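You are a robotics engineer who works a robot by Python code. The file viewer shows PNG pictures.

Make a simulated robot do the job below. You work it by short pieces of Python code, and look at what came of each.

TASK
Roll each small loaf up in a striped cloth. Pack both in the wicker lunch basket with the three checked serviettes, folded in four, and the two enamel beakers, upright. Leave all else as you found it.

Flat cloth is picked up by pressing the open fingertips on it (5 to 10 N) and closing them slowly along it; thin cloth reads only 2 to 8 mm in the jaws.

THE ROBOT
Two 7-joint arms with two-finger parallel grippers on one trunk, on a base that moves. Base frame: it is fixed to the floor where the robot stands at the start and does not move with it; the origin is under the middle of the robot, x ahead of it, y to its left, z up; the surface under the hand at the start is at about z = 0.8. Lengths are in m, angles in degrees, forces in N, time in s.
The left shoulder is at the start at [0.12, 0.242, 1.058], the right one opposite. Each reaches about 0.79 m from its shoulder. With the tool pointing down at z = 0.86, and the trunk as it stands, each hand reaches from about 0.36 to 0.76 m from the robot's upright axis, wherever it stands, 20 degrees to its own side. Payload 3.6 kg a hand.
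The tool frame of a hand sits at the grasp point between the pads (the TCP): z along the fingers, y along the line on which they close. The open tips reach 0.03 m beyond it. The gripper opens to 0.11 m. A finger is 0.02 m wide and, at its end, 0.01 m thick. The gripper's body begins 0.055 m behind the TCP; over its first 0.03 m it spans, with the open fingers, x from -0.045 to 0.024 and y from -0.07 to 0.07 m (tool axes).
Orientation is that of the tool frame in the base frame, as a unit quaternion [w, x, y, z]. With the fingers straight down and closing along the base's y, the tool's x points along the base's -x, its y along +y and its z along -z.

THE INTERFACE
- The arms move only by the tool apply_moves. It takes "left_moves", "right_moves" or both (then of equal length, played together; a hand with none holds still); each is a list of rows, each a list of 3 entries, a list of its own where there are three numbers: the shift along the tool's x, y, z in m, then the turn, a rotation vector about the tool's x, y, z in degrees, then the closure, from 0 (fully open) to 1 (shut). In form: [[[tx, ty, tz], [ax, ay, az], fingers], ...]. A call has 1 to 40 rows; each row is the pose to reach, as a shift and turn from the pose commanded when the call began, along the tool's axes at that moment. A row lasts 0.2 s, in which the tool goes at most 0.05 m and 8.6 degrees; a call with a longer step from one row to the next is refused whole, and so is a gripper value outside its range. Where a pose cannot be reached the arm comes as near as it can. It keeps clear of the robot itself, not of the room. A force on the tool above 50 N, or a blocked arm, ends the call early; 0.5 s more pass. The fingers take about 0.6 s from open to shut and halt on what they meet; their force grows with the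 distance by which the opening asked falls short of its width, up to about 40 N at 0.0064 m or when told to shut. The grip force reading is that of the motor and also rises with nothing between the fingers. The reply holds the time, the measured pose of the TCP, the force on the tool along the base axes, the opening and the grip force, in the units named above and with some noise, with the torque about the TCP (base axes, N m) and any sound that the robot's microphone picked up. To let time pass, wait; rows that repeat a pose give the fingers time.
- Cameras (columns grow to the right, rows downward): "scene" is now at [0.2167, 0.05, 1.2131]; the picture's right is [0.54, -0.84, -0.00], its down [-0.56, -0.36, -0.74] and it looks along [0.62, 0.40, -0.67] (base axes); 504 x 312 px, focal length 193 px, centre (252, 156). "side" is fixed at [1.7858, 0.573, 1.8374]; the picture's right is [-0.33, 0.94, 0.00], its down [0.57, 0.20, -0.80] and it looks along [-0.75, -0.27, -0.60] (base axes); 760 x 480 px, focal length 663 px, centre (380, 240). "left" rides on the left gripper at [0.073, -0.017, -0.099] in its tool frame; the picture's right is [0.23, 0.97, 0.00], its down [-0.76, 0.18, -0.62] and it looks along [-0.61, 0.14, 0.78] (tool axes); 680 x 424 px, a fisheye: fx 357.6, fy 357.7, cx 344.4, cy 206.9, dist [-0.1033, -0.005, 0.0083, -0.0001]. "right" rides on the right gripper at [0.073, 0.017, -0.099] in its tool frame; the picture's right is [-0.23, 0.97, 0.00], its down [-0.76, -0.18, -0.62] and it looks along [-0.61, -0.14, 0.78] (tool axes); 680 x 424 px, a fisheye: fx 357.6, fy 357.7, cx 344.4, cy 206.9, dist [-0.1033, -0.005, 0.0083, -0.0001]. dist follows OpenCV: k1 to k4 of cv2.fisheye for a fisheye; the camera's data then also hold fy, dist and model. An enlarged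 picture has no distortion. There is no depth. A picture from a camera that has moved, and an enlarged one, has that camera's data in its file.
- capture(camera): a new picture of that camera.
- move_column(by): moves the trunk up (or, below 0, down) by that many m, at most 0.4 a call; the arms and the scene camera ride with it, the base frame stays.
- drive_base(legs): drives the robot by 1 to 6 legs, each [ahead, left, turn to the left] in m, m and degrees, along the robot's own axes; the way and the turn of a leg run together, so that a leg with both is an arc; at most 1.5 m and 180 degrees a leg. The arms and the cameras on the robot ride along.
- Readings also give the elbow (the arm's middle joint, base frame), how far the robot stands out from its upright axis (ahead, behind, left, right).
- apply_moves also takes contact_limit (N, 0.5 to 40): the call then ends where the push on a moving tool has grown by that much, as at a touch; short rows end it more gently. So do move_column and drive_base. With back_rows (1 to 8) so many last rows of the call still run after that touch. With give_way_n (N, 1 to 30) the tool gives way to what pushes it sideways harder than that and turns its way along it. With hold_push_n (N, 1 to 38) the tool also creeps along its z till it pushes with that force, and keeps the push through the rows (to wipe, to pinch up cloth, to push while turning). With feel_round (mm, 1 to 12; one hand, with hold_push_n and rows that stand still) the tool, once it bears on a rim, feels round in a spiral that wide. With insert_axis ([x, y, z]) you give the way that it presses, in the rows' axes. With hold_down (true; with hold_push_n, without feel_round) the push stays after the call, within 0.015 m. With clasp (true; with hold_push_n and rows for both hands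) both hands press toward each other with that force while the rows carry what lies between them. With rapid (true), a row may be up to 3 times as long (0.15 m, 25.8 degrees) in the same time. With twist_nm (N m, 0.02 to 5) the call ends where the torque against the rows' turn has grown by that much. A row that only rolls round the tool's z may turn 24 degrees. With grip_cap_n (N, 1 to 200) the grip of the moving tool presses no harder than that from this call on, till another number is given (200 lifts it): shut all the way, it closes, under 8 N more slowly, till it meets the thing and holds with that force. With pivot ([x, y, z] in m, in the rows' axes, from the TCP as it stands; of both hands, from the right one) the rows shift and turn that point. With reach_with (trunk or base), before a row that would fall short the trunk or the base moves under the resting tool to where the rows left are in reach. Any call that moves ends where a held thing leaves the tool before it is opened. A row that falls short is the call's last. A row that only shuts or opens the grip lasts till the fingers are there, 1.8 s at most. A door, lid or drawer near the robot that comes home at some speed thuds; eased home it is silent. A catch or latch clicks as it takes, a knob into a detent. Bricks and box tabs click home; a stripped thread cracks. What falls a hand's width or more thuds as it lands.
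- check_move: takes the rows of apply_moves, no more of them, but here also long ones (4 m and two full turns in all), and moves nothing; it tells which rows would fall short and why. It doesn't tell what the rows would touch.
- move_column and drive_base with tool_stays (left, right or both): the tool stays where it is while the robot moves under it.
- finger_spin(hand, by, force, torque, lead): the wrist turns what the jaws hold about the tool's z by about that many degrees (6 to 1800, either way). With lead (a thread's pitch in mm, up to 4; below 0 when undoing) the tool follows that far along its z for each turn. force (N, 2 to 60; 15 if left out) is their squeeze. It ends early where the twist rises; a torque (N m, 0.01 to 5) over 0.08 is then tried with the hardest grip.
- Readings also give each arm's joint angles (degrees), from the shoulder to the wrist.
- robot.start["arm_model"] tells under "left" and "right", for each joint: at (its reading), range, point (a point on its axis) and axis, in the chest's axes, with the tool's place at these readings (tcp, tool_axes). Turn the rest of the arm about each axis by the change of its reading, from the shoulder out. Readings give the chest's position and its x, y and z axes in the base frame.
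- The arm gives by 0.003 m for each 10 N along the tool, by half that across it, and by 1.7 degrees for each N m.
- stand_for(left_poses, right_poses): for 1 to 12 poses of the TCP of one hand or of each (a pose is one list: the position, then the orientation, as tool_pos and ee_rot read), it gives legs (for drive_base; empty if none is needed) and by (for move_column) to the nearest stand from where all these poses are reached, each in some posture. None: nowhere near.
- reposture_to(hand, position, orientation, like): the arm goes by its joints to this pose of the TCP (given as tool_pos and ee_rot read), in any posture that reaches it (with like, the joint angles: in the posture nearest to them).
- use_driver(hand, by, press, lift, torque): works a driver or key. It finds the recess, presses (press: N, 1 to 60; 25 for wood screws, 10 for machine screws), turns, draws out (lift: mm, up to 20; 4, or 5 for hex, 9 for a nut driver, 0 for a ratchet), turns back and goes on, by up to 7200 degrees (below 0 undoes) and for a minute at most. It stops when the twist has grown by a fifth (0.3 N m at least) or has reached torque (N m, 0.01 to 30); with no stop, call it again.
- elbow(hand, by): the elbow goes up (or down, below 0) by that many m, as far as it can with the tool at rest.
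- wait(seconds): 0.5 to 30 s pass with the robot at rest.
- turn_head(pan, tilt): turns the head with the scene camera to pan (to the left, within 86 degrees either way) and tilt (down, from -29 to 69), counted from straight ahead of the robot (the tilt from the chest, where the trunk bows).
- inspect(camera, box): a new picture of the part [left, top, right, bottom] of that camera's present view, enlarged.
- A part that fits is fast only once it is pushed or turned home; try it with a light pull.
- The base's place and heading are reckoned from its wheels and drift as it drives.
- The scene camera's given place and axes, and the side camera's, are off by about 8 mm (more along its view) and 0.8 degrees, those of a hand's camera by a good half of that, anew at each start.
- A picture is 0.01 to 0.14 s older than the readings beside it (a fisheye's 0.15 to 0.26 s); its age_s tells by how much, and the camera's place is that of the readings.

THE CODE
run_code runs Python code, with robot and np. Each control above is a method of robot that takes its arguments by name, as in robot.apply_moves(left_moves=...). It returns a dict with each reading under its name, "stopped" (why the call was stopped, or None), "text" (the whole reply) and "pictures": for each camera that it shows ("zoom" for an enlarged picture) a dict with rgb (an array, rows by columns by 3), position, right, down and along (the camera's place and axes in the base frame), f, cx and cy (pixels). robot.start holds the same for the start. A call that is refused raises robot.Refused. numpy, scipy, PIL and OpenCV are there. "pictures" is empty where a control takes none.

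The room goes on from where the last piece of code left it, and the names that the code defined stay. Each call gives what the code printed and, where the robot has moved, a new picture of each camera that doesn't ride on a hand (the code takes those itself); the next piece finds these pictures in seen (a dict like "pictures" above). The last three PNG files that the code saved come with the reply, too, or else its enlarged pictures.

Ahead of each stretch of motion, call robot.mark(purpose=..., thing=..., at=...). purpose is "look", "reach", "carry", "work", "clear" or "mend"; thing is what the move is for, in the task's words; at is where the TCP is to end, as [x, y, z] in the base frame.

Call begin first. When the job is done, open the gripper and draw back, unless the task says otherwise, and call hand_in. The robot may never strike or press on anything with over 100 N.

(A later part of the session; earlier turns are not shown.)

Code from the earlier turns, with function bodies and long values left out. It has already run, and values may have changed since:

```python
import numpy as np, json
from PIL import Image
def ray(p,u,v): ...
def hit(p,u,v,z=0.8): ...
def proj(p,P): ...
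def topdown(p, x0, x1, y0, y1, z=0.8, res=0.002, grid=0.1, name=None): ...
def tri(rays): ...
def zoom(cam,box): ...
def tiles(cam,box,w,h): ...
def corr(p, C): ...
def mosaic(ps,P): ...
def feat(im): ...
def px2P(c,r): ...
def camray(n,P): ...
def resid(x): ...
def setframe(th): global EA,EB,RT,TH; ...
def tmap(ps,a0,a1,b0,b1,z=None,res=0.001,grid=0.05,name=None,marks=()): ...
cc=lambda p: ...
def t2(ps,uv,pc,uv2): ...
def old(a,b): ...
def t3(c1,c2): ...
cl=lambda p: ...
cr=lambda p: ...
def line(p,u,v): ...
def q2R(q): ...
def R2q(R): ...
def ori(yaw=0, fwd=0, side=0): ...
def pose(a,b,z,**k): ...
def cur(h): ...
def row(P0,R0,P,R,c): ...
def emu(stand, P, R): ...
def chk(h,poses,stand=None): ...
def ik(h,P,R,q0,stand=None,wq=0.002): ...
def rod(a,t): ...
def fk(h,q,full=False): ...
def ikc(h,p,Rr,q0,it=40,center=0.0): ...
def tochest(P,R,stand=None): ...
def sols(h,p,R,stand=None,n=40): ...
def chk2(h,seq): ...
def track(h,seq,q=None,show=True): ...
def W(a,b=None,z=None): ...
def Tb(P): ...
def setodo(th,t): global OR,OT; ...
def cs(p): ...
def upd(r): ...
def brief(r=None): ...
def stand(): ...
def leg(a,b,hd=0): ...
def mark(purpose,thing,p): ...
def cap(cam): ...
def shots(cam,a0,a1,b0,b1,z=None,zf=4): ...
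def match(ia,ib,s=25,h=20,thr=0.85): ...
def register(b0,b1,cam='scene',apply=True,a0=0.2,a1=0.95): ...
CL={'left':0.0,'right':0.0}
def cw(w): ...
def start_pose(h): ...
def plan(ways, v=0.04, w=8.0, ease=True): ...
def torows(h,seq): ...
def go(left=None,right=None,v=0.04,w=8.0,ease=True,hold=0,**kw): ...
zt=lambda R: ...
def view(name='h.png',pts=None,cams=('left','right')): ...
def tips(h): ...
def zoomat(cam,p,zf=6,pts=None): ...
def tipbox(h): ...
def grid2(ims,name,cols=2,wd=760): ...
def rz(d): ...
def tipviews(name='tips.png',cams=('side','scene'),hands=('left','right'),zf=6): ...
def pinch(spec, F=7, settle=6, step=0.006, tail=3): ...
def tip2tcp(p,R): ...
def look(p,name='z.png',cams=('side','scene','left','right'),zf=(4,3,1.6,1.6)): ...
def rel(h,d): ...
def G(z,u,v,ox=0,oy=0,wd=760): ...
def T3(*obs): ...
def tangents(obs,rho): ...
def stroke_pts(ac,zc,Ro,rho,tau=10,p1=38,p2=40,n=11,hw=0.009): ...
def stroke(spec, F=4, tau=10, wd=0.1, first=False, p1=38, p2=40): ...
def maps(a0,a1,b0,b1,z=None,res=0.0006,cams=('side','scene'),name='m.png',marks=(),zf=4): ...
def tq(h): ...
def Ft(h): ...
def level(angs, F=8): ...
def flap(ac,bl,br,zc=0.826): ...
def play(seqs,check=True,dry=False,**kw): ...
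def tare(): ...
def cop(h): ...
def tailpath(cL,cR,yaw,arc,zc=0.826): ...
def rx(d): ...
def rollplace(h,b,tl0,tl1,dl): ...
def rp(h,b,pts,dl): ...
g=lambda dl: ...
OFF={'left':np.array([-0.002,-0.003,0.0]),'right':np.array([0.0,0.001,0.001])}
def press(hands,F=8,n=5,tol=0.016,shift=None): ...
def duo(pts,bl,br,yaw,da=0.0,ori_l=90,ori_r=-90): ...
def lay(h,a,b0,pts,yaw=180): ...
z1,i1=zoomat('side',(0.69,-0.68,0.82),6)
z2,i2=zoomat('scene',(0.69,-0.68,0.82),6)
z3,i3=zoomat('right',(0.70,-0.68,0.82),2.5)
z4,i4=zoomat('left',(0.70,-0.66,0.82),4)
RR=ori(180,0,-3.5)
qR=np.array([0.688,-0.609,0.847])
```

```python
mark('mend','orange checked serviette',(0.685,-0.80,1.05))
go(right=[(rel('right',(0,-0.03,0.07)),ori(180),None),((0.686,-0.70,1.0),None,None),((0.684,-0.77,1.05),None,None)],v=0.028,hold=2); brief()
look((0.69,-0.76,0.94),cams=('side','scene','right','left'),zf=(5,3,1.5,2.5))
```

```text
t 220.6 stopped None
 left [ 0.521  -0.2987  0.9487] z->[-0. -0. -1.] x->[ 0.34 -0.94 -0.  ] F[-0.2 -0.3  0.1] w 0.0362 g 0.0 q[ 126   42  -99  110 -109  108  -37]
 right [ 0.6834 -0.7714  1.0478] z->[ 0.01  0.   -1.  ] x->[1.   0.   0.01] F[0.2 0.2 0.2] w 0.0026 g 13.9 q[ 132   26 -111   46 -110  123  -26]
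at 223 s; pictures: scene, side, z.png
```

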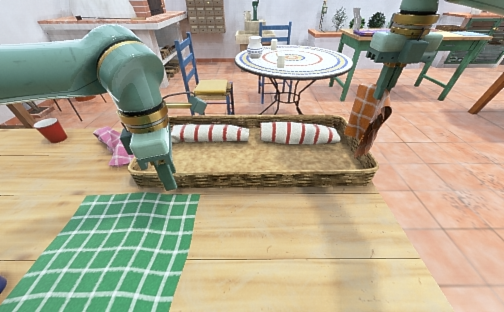

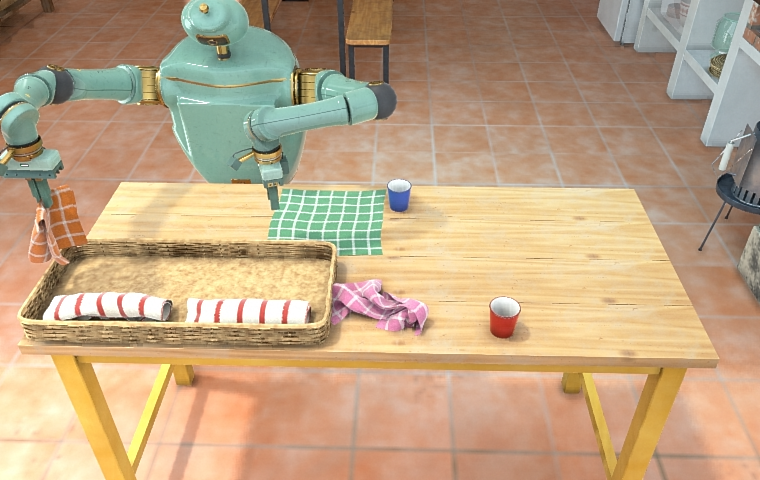

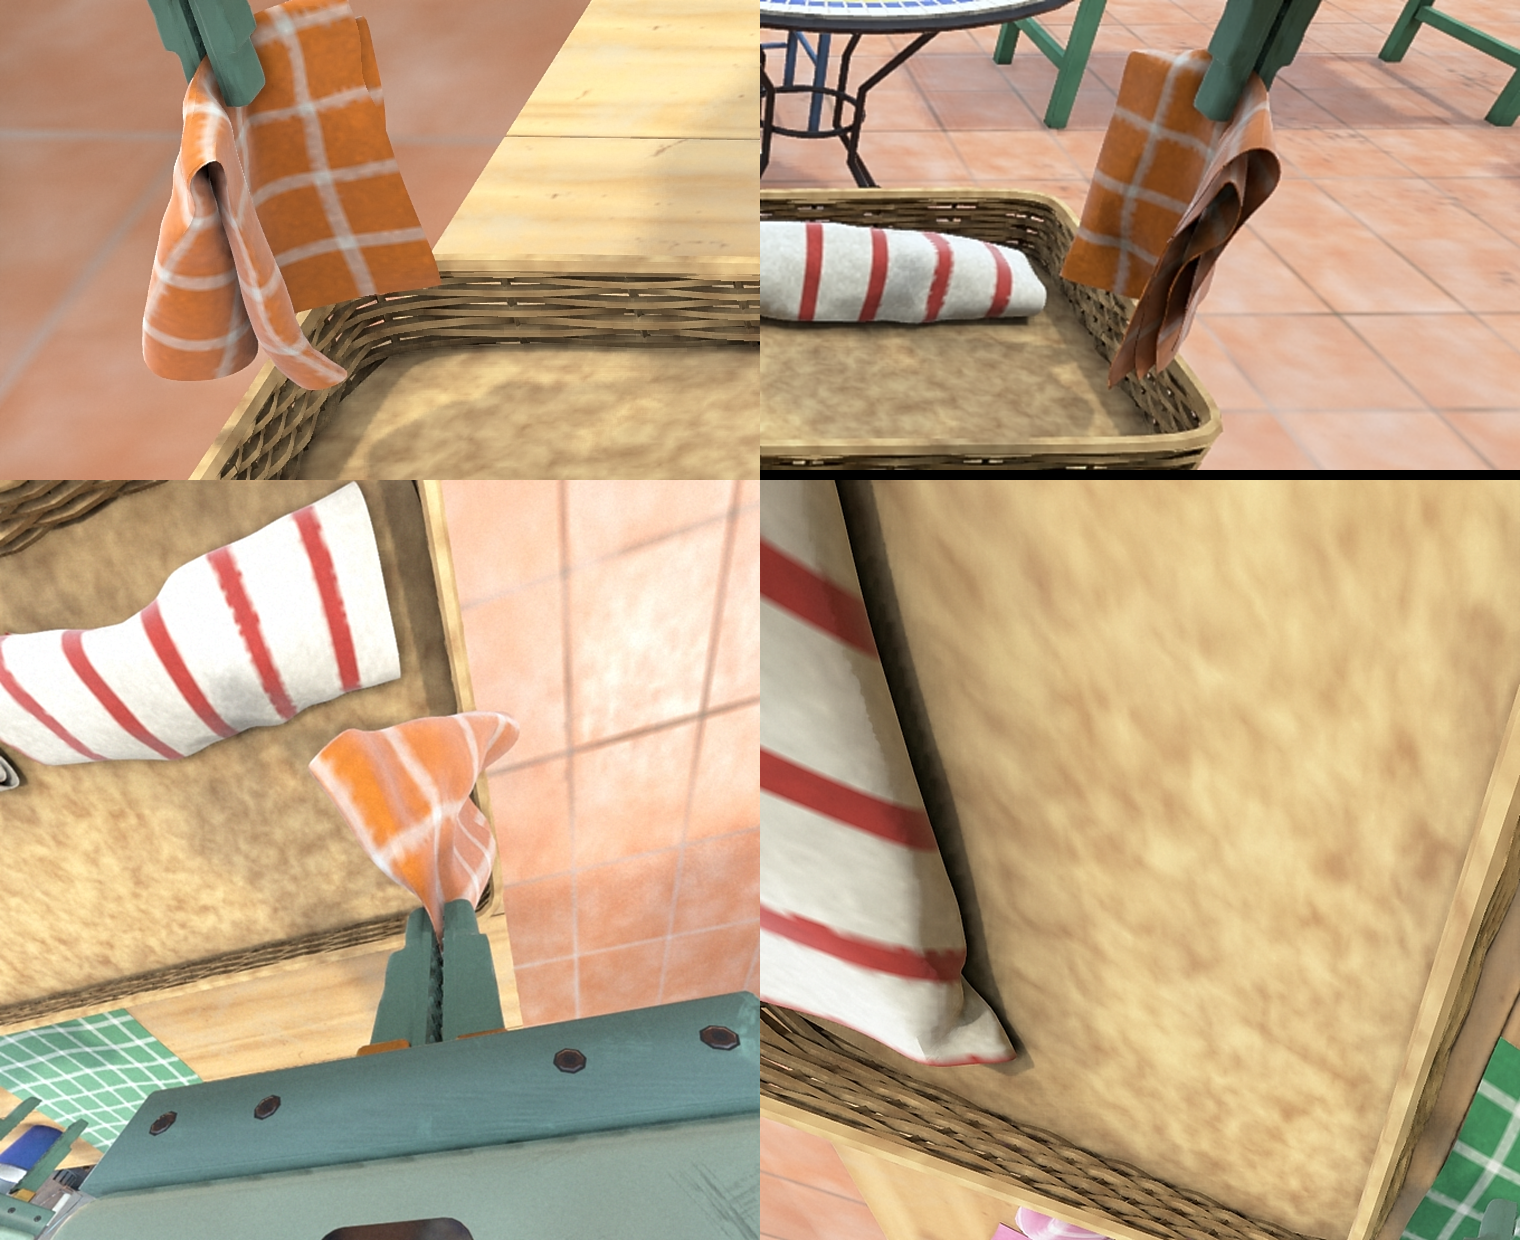

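```python
LP=[(-0.86,1.0,-12),(-0.875,0.96,-15),(-0.865,0.915,-20),(-0.83,0.895,-25),(-0.78,0.885,-30),(-0.73,0.868,-34),(-0.68,0.842,-36),(-0.638,0.824,-36)]
P=lay('right',0.686,0,LP)
go(right=P,dry=True)
mark('carry','orange checked serviette',P[-1][0])
go(right=P[:5],v=0.024); brief()
ia=zoomat('side',(0.69,-0.78,0.86),6)[1]; ib=zoomat('scene',(0.69,-0.78,0.86),4)[1]
go(right=P[5:],v=0.018,hold=1); brief()
grid2([ia,ib,zoomat('side',(0.69,-0.7,0.82),6)[1],zoomat('scene',(0.69,-0.7,0.82),5)[1],zoomat('right',(0.69,-0.7,0.82),1.8)[1]],'z.png')
```

```text
12 rows every row is in reach
t 225.8 stopped None
 left [ 0.5209 -0.2988  0.9487] z->[-0. -0. -1.] x->[ 0.34 -0.94 -0.  ] F[-0.2 -0.6 -0.2] w 0.0362 g 0.1 q[ 126   42  -99  110 -109  108  -37]
 right [ 0.686  -0.7671  0.9071] z->[ 0.   -0.5  -0.87] x->[1. 0. 0.] F[0.5 0.3 0.8] w 0.0026 g 13.6 q[ 122   20 -121   61 -126  113   -3]
t 228.6 stopped None
 left [ 0.5209 -0.2988  0.9487] z->[-0. -0. -1.] x->[ 0.34 -0.94 -0.  ] F[-0.1 -0.3 -0.5] w 0.0362 g 0.0 q[ 126   42  -99  110 -109  108  -37]
 right [ 0.6853 -0.6217  0.8449] z->[ 0.   -0.59 -0.81] x->[ 1.   -0.    0.01] F[0.3 0.4 0.8] w 0.0026 g 14.0 q[ 111   -5 -124   40 -127  118    1]
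at 229 s; pictures: scene, side, z.png
```

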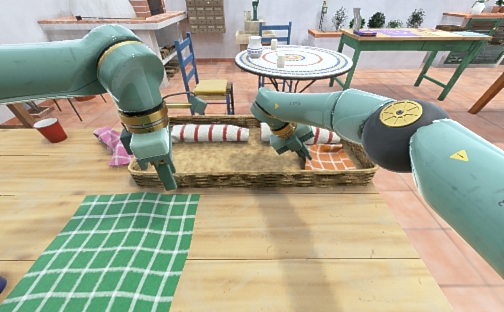

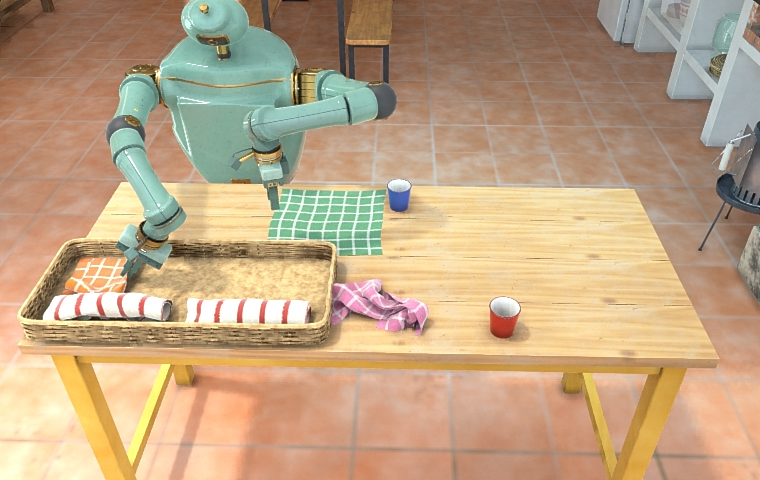

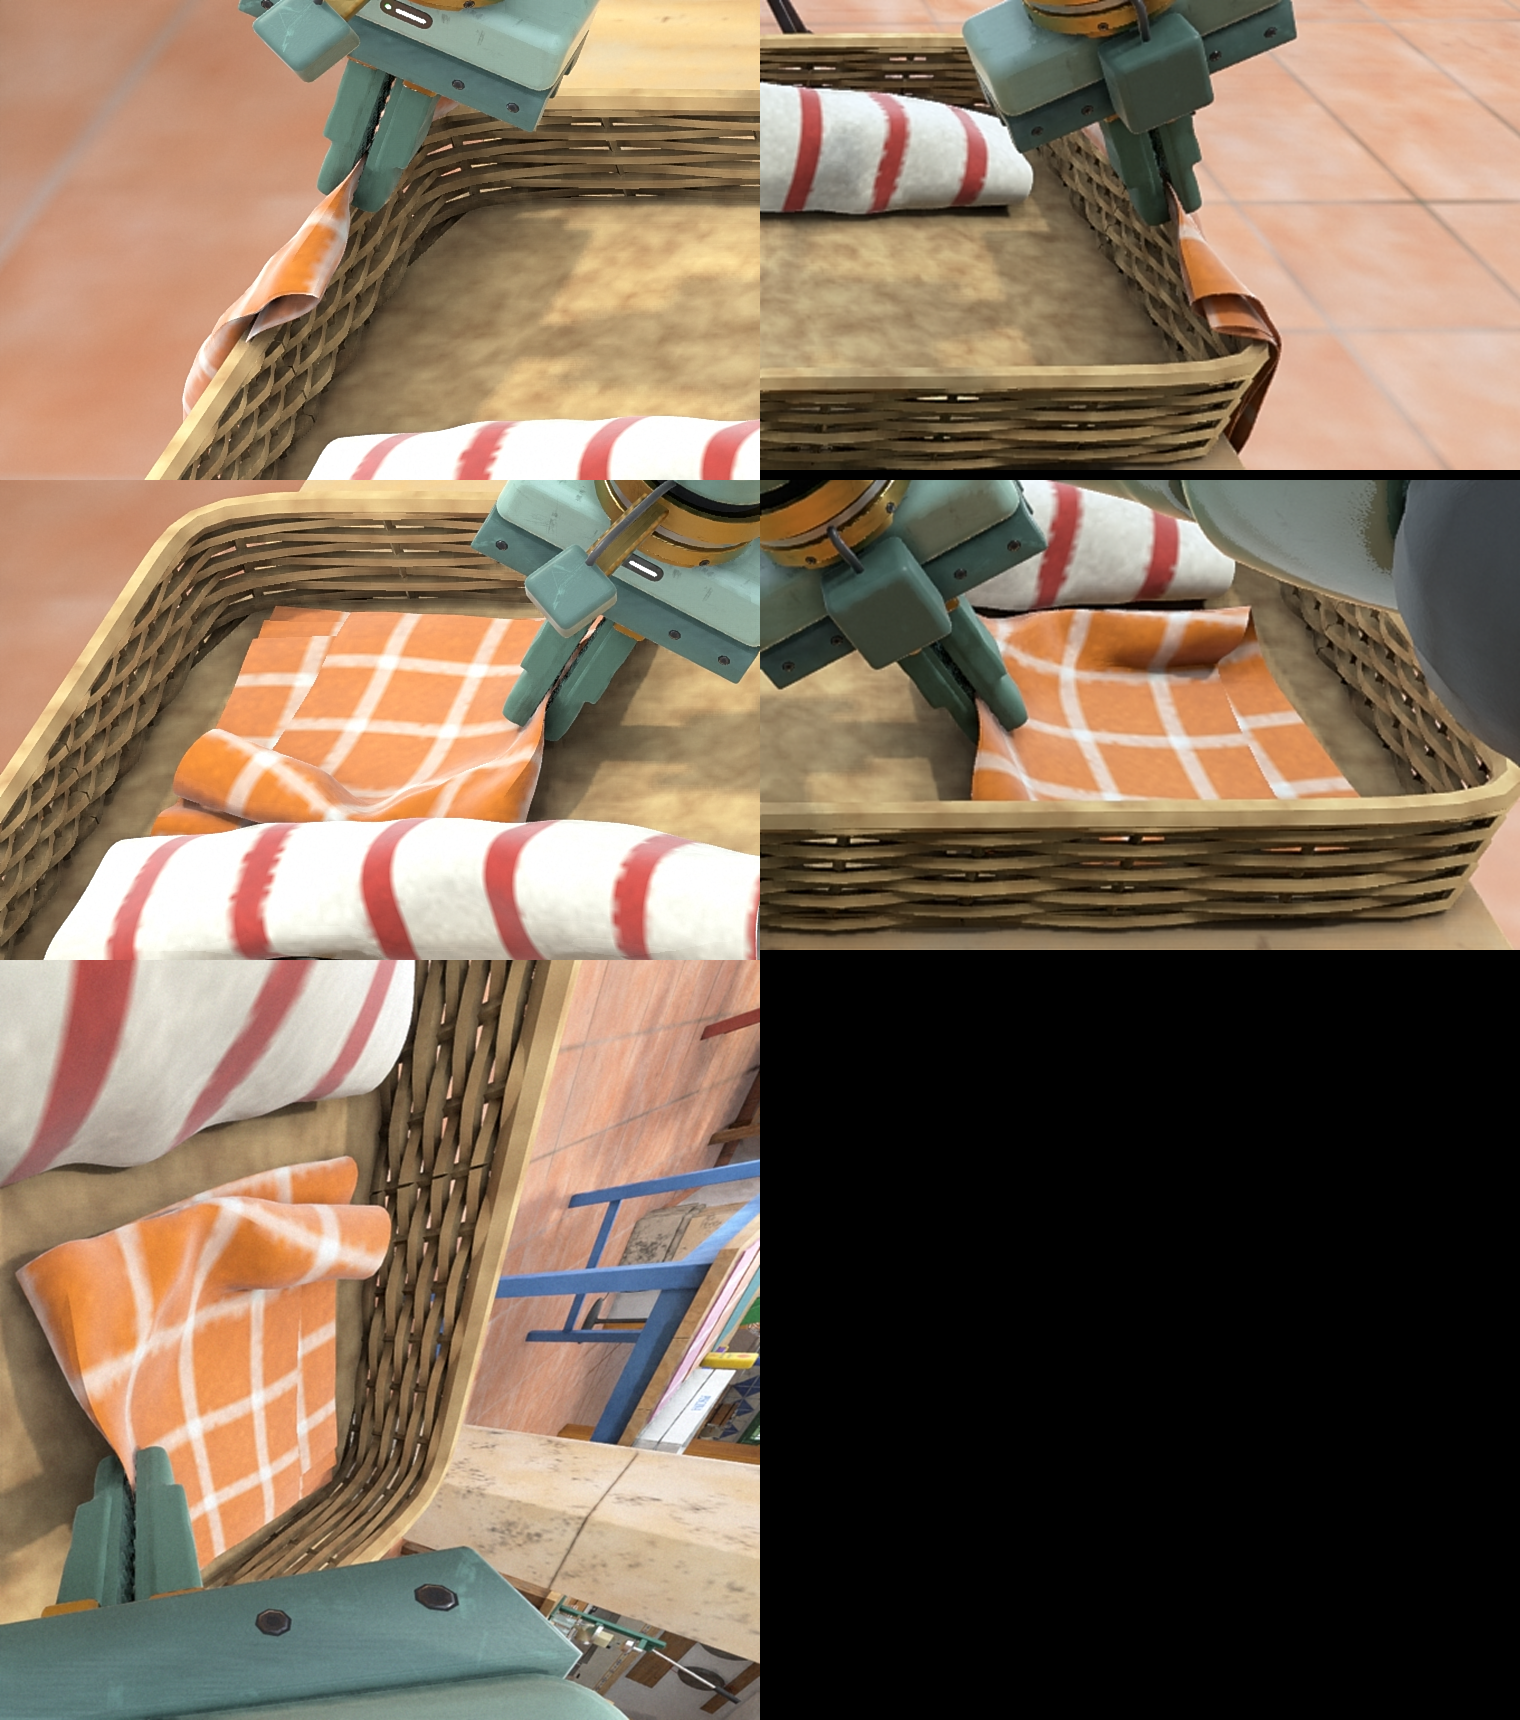

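```python
mark('clear','orange checked serviette',(0.65,-0.56,0.93))
go(right=[(rel('right',(0,0.008,0.004)),None,0.03)],ease=False,hold=1)
zr=zt(cur('right')[1])
go(right=[(rel('right',-0.04*zr),None,None),((0.66,-0.57,0.92),ori(-170,0,-12),0.04)],v=[0.02,0.035]); brief()
maps(0.58,0.80,-0.82,-0.52,z=0.815,cams=('side','scene'),zf=5,res=0.0004,name='m2.png')
z1,i1=zoomat('side',(0.69,-0.70,0.82),6); z2,i2=zoomat('scene',(0.69,-0.70,0.82),6); z3,i3=zoomat('right',(0.70,-0.70,0.82),2.2)
grid2([i1,i2,i3],'z.png')
```

```text
t 231.1 stopped None
 left [ 0.5209 -0.2986  0.9486] z->[-0. -0. -1.] x->[ 0.34 -0.94 -0.  ] F[-0.2 -0.2 -0.1] w 0.0362 g 0.0 q[ 126   42  -99  110 -109  108  -37]
 right [ 0.6597 -0.5704  0.9183] z->[ 0.01 -0.21 -0.98] x->[ 0.98  0.18 -0.03] F[0.3 0.  0.2] w 0.0406 g 0.1 q[ 119    7 -105   59 -119  115    0]
at 231 s; pictures: scene, side, m2.png, z.png
```

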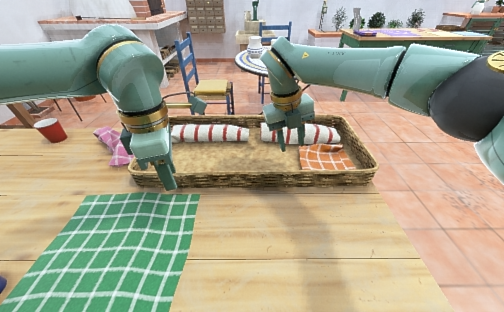

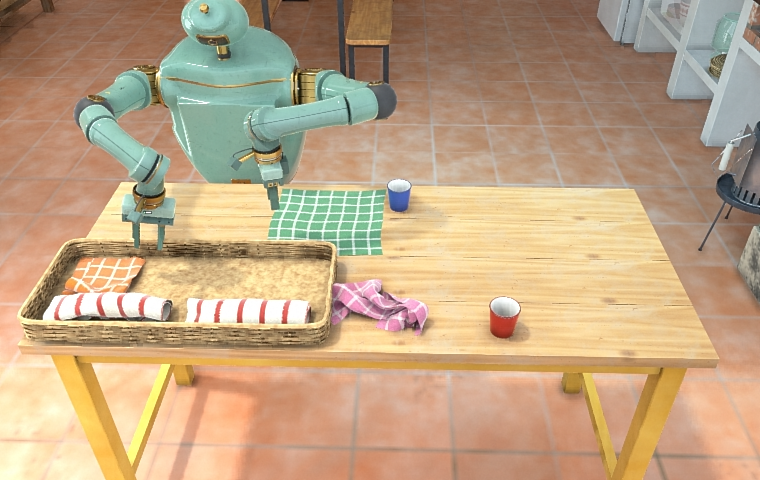

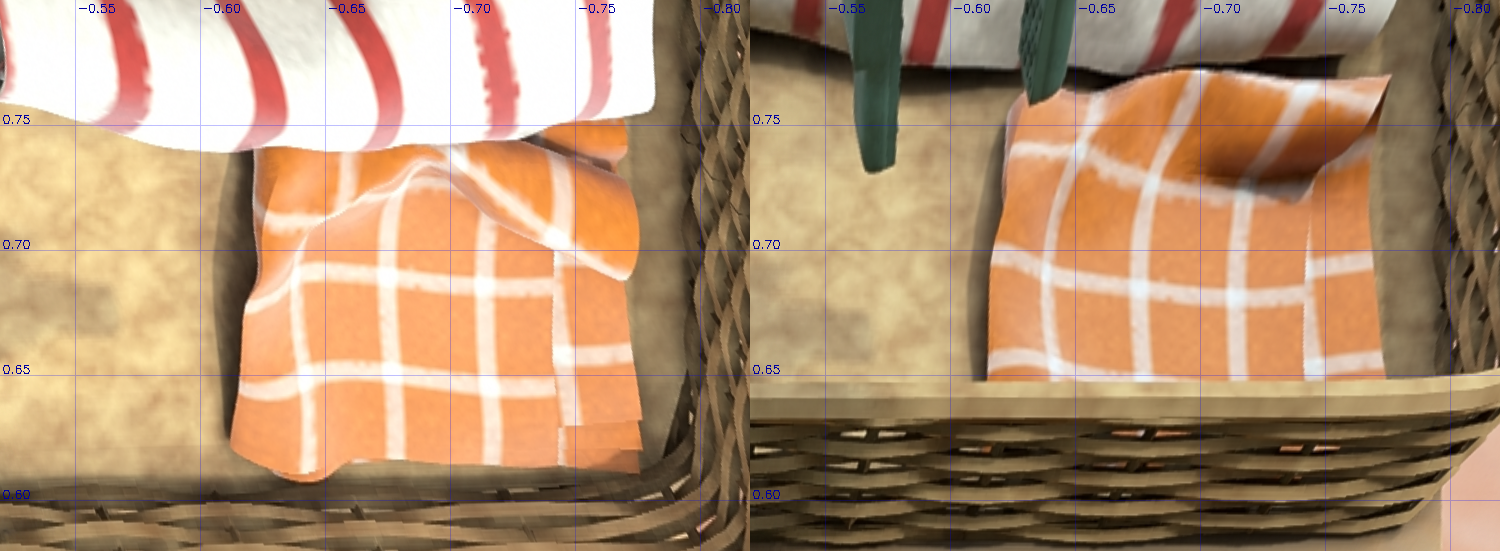

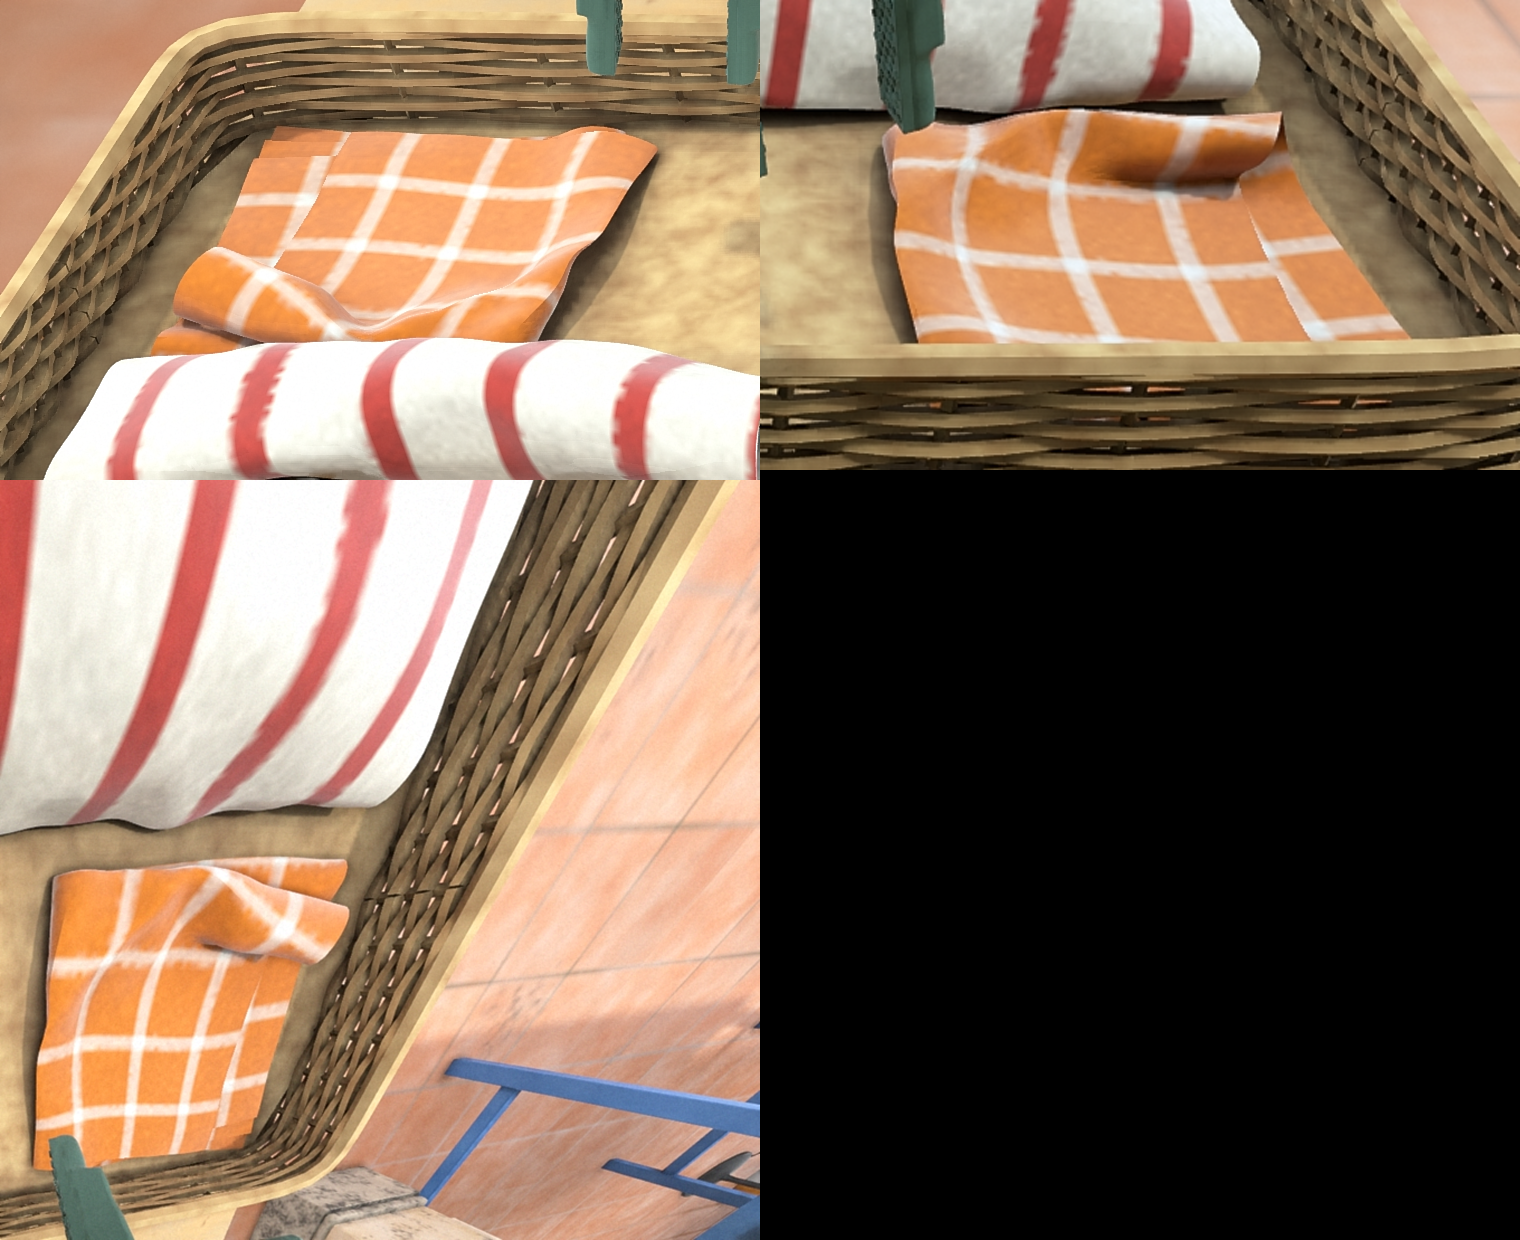

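```python
for n,s,c in [('mid',(450,254),(1075,268)),('mid r',(355,246),(1193,270)),('mid l',(543,256),(967,254)),('near l',(562,186),(1003,334)),('near m',(482,190),(1102,336)),('near r',(391,183),(1227,338)),('tube',(265,277),(1190,128)),('far l',(464,298),(970,165)),('strip',(302,199),(1310,330)),('spine',(595,236),(897,238))]:
    print(n,T3(G(z1,*s),G(z2,*c,760)))
```

```text
mid (array([ 0.6866, -0.6763,  0.8122]), array([0.0002, 0.0002]))
mid r (array([ 0.6841, -0.7154,  0.8133]), array([0.0001, 0.0001]))
mid l (array([ 0.6897, -0.6382,  0.8153]), array([0.0016, 0.0016]))
near l (array([ 0.6495, -0.642 ,  0.8175]), array([0., 0.]))
near m (array([ 0.6505, -0.6749,  0.8154]), array([0.0002, 0.0002]))
near r (array([ 0.648 , -0.7137,  0.8165]), array([0.0004, 0.0004]))
tube (array([ 0.7322, -0.7246,  0.8377]), array([0.0012, 0.0012]))
far l (array([ 0.7285, -0.6498,  0.825 ]), array([0.0023, 0.0023]))
strip (array([ 0.6561, -0.7464,  0.813 ]), array([0.0015, 0.0015]))
spine (array([ 0.6884, -0.614 ,  0.8246]), array([0.0002, 0.0002]))
at 231 s; pictures: none, as the robot has not moved
```

```python
RR=ori(180,12)
pts=[(0.683,-0.615,0.84),(0.684,-0.619,0.8195),(0.686,-0.65,0.818),(0.70,-0.705,0.8185),(0.73,-0.735,0.8185),(0.757,-0.757,0.8195),(0.755,-0.755,0.85),(0.71,-0.70,0.90)]
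P=[(tip2tcp(p,RR)-OFF['right'],RR,0.0) for p in pts]
mark('mend','orange checked serviette',P[5][0])
go(right=P,v=[0.03,0.012,0.012,0.02,0.014,0.014,0.025,0.035]); brief()
maps(0.58,0.80,-0.82,-0.52,z=0.815,cams=('side','scene'),zf=5,res=0.0004,name='m2.png')
z1,i1=zoomat('side',(0.69,-0.70,0.82),6); z2,i2=zoomat('scene',(0.69,-0.70,0.82),6); z3,i3=zoomat('right',(0.70,-0.70,0.82),1.6)
grid2([i1,i2,i3],'z.png')
```

```text
t 235.5 stopped None
 left [ 0.521  -0.2987  0.9485] z->[-0. -0. -1.] x->[ 0.34 -0.94 -0.  ] F[-0.  -0.1 -0.2] w 0.0362 g 0.1 q[ 126   42  -99  110 -109  108  -37]
 right [ 0.7034 -0.7021  0.9261] z->[ 0.22  0.   -0.98] x->[0.98 0.   0.22] F[ 0.5 -0.2  0.3] w 0.0000 g 31.3 q[ 115   32  -96   70 -120   98    8]
at 235 s; pictures: scene, side, m2.png, z.png
```

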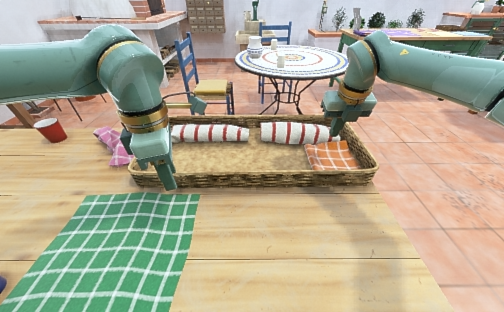

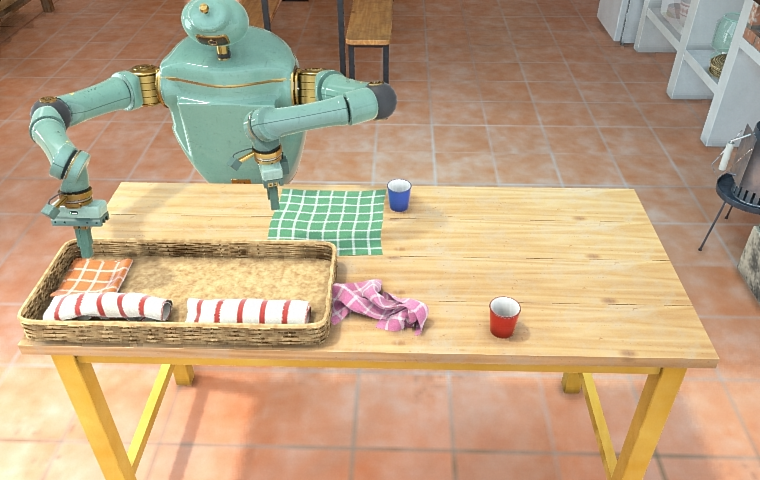

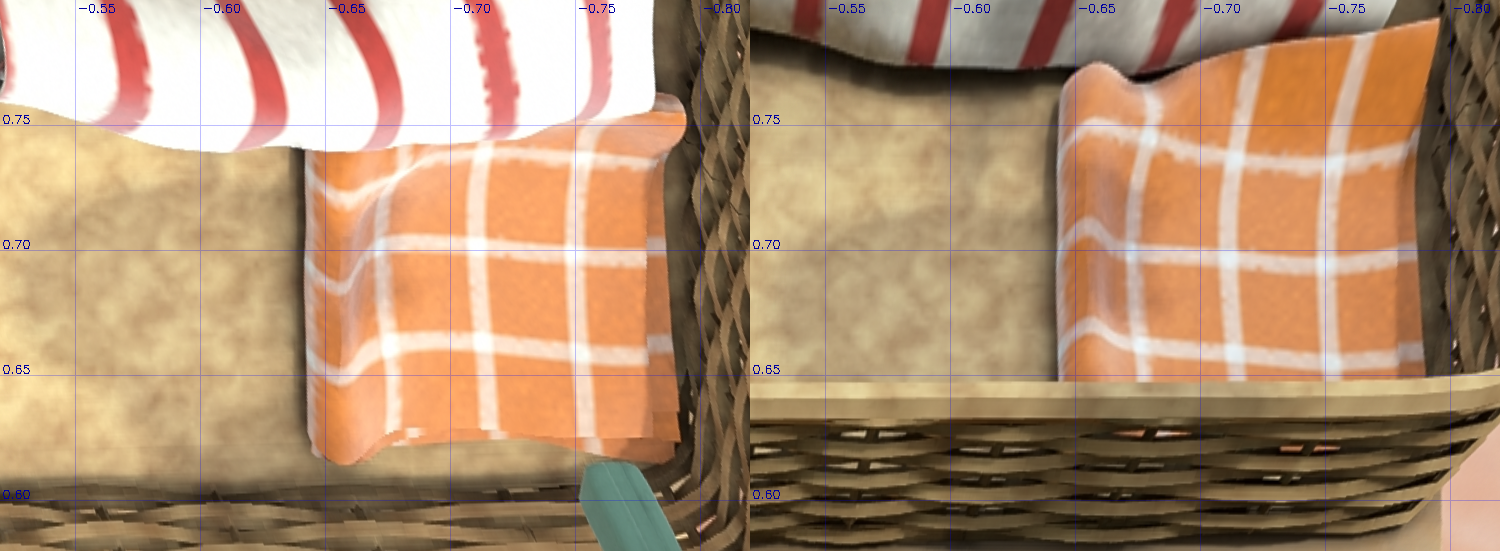

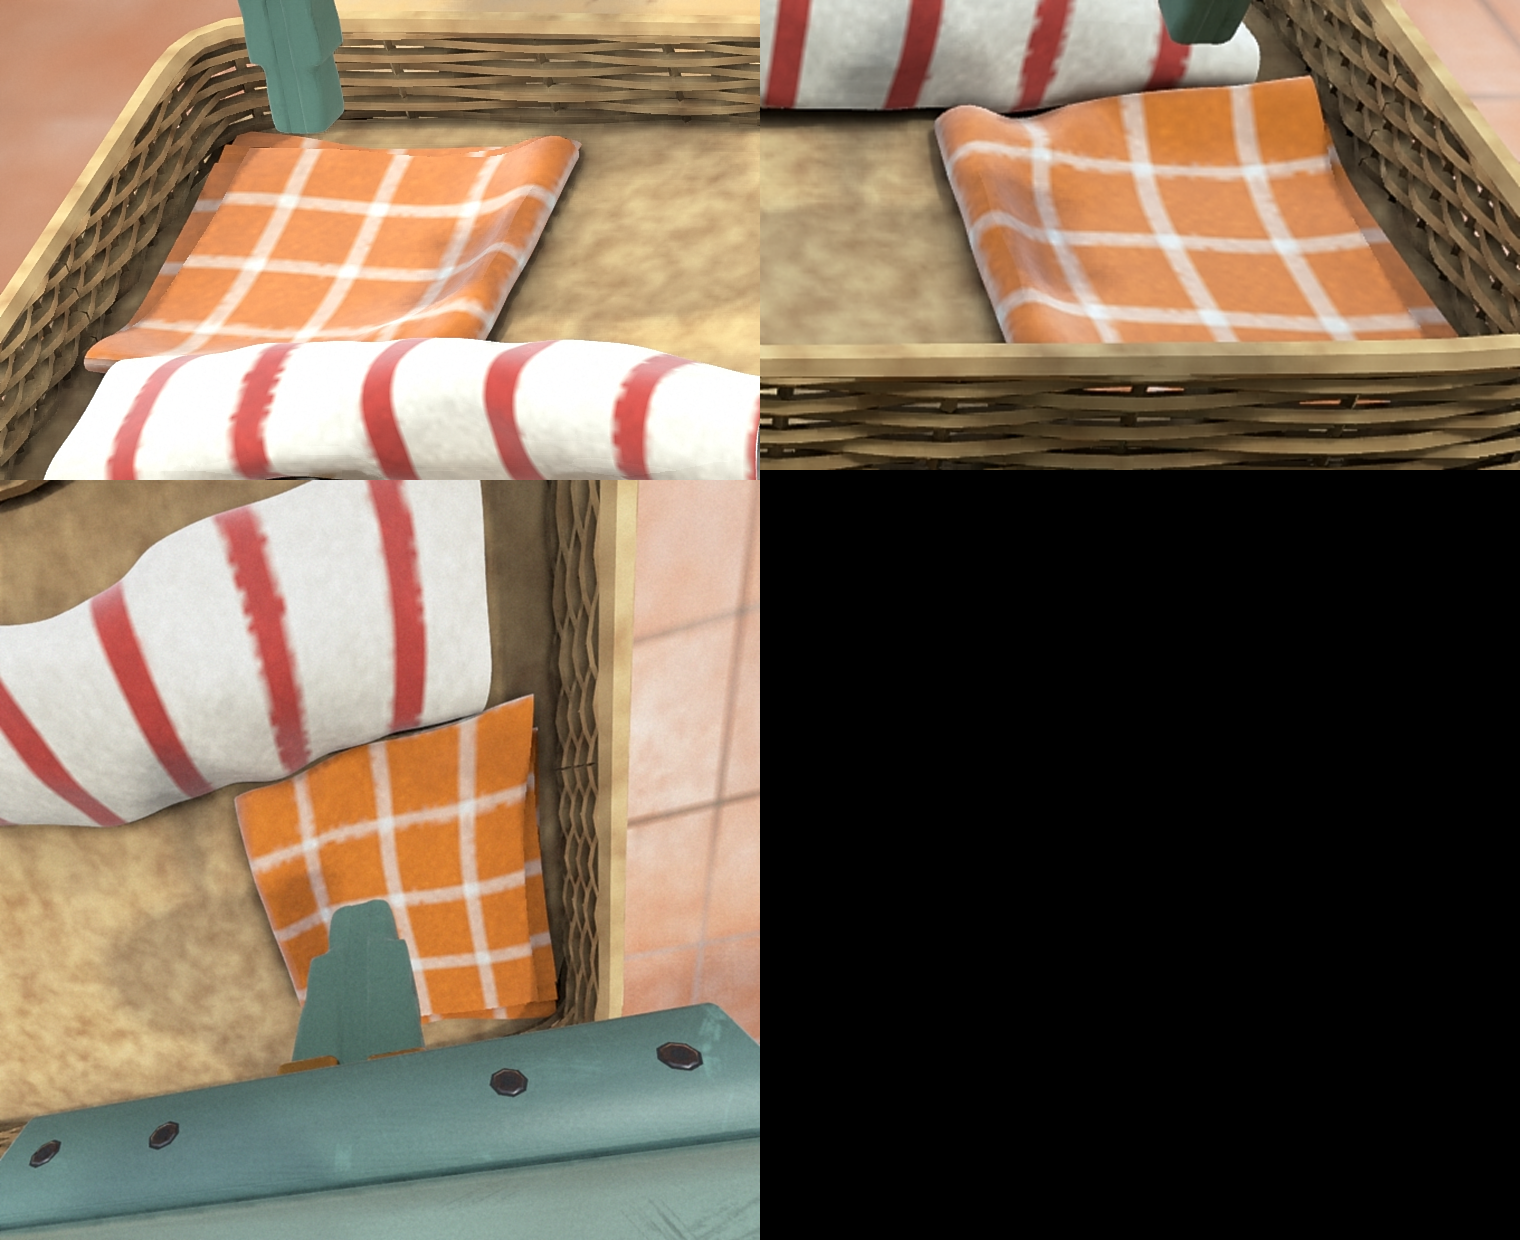

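```python
brief()
m=maps(0.22,0.92,-0.82,0.35,name='ov.png')
```

```text
t 235.5 stopped None
 left [ 0.521  -0.2987  0.9485] z->[-0. -0. -1.] x->[ 0.34 -0.94 -0.  ] F[-0.  -0.1 -0.2] w 0.0362 g 0.1 q[ 126   42  -99  110 -109  108  -37]
 right [ 0.7034 -0.7021  0.9261] z->[ 0.22  0.   -0.98] x->[0.98 0.   0.22] F[ 0.5 -0.2  0.3] w 0.0000 g 31.3 q[ 115   32  -96   70 -120   98    8]
at 235 s; pictures: none, as the robot has not moved
```

View /tmp/ov.png

```text
The path /tmp/ov.png does not exist. Please provide a valid path.
```

```python
import os; print(os.getcwd())
maps(0.22,0.92,-0.40,0.35,res=0.001,name='ov.png')
look((0.75,-0.03,0.81),name='pk.png',cams=('side','scene'),zf=(4,4))
c=cap('side'); Image.fromarray(c['rgb']).save('side.png')
```

```text
/workdir/runs/start0
at 235 s; pictures: ov.png, pk.png, side.png
```

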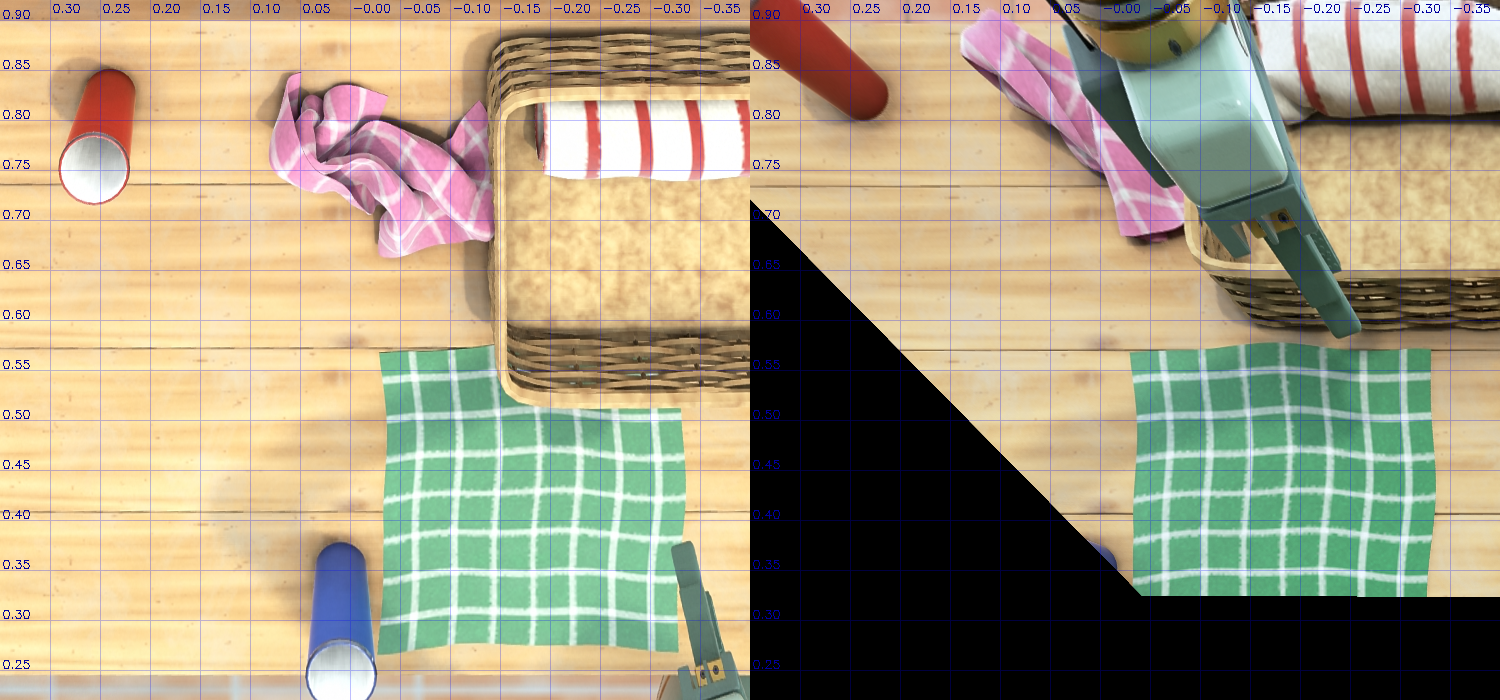

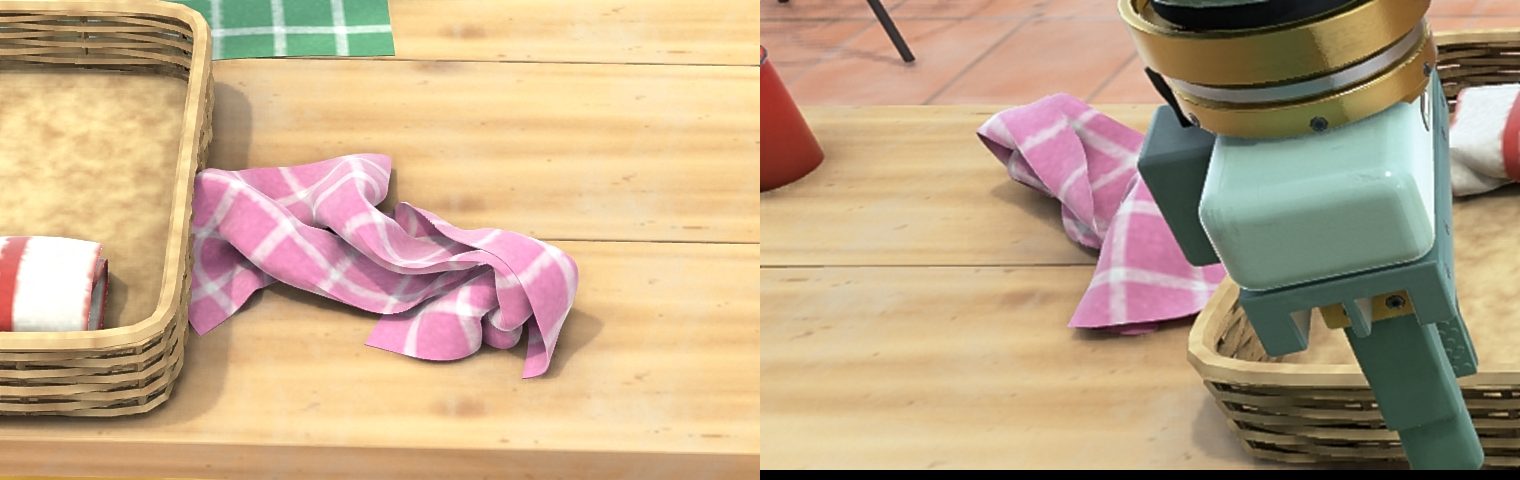

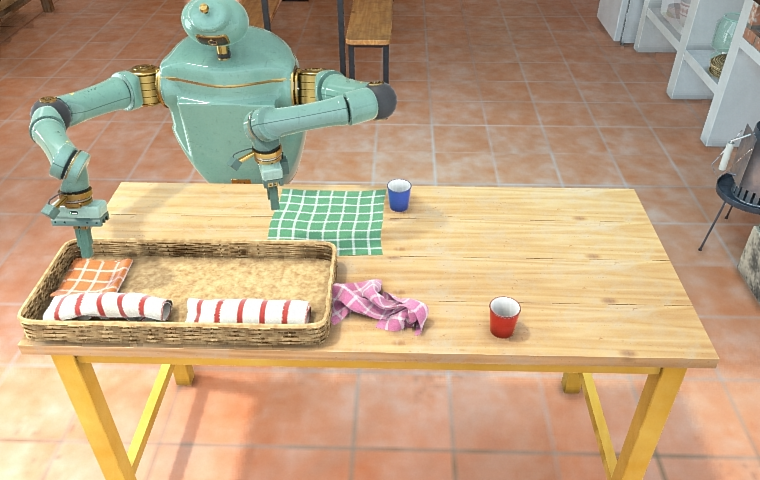

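```python
for sb in (-0.20,):
    S=(0.019,sb,0)
    print('stand',S)
    print('left green'); 
    try:
        q=track('left',[(S,(0.521,sb+0.167,0.949),ori(110)),(S,(0.42,-0.06,0.86),ori(90)),(S,(0.42,-0.06,0.833),ori(90)),(S,(0.385,-0.06,0.99),ori(90,-15)),(S,(0.53,-0.06,0.845),ori(90,-18))])
        print('right green')
        q=track('right',[(S,(0.703,sb-0.236,0.926),ori(180,12)),(S,(0.55,-0.36,0.93),ori(-135)),(S,(0.42,-0.305,0.86),ori(-90)),(S,(0.42,-0.305,0.833),ori(-90)),(S,(0.385,-0.305,0.99),ori(-90,-15)),(S,(0.53,-0.305,0.845),ori(-90,-18)),
          (S,(0.464,-0.183,0.86),ori(180)),(S,(0.464,-0.183,1.05),ori(180)),(S,(0.688,-0.30,1.05),ori(180)),(S,(0.688,-0.35,0.96),ori(180,0,10)),(S,(0.688,-0.48,0.93),ori(180,0,25)),(S,(0.688,-0.63,0.85),ori(180,0,34))])
    except Exception as e: print('ERR',e)
look((0.69,-0.70,0.81),name='or.png',cams=('side','scene'),zf=(5,3))
```

```text
stand (0.019, -0.2, 0)
left green
   [ 0.52 -0.03  0.95] [ 126.   41.  -99.  110. -109.  107.  -37.] err 0.000 elbow [0.39 0.07 1.14]
   [ 0.42 -0.06  0.86] [ 116.   42. -103.  133. -118.   97.  -29.] err 0.000 elbow [0.4  0.07 1.1 ]
   [ 0.42 -0.06  0.83] [ 113.   41. -105.  132. -122.   94.  -27.] err 0.000 elbow [0.4  0.07 1.08]
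   [ 0.38 -0.06  0.99] [128.  41. -91. 125. -91. 114. -43.] err 0.000 elbow [0.38 0.06 1.15]
   [ 0.53 -0.06  0.84] [ 111.   31. -104.   92. -104.  107.  -65.] err 0.000 elbow [0.44 0.03 1.08]
right green
   [ 0.7  -0.44  0.93] [ 119.   32. -102.   70. -114.   94.    9.] err 0.000 elbow [ 0.66 -0.7   1.11]
   [ 0.55 -0.36  0.93] [ 123.   36. -101.  102. -110.  104.  -14.] err 0.000 elbow [ 0.65 -0.72  1.13]
   [ 0.42 -0.3   0.86] [ 117.   33. -103.  129. -116.   94.  -23.] err 0.000 elbow [ 0.66 -0.7   1.1 ]
   [ 0.42 -0.3   0.83] [ 114.   32. -106.  129. -119.   92.  -22.] err 0.000 elbow [ 0.66 -0.7   1.09]
   [ 0.38 -0.3   0.99] [127.  33. -90. 122. -90. 111. -37.] err 0.000 elbow [ 0.64 -0.71  1.16]
   [ 0.53 -0.3   0.84] [ 111.   24. -103.   89. -102.  106.  -62.] err 0.000 elbow [ 0.67 -0.65  1.08]
   [ 0.46 -0.18  0.86] [ 115.    9. -101.  104. -112.   94.   65.] err 0.000 elbow [ 0.66 -0.57  1.1 ]
   [ 0.46 -0.18  1.05] [136.   9. -91.  94. -97. 112.  48.] err 0.000 elbow [ 0.62 -0.59  1.22]
   [ 0.69 -0.3   1.05] [ 129.    0. -108.   31. -107.  125.  -14.] err 0.000 elbow [ 0.62 -0.53  1.17]
   [ 0.69 -0.35  0.96] [ 119.   20.  -99.   56. -103.  106.    2.] err 0.000 elbow [ 0.66 -0.63  1.12]
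   [ 0.69 -0.48  0.93] [112.  38. -93.  54. -96. 104. -17.] err 0.000 elbow [ 0.65 -0.73  1.08]
   [ 0.69 -0.63  0.85] [103.  38. -97.  22. -85. 112. -54.] err 0.021 elbow [ 0.65 -0.73  1.04]
at 235 s; pictures: or.png
```

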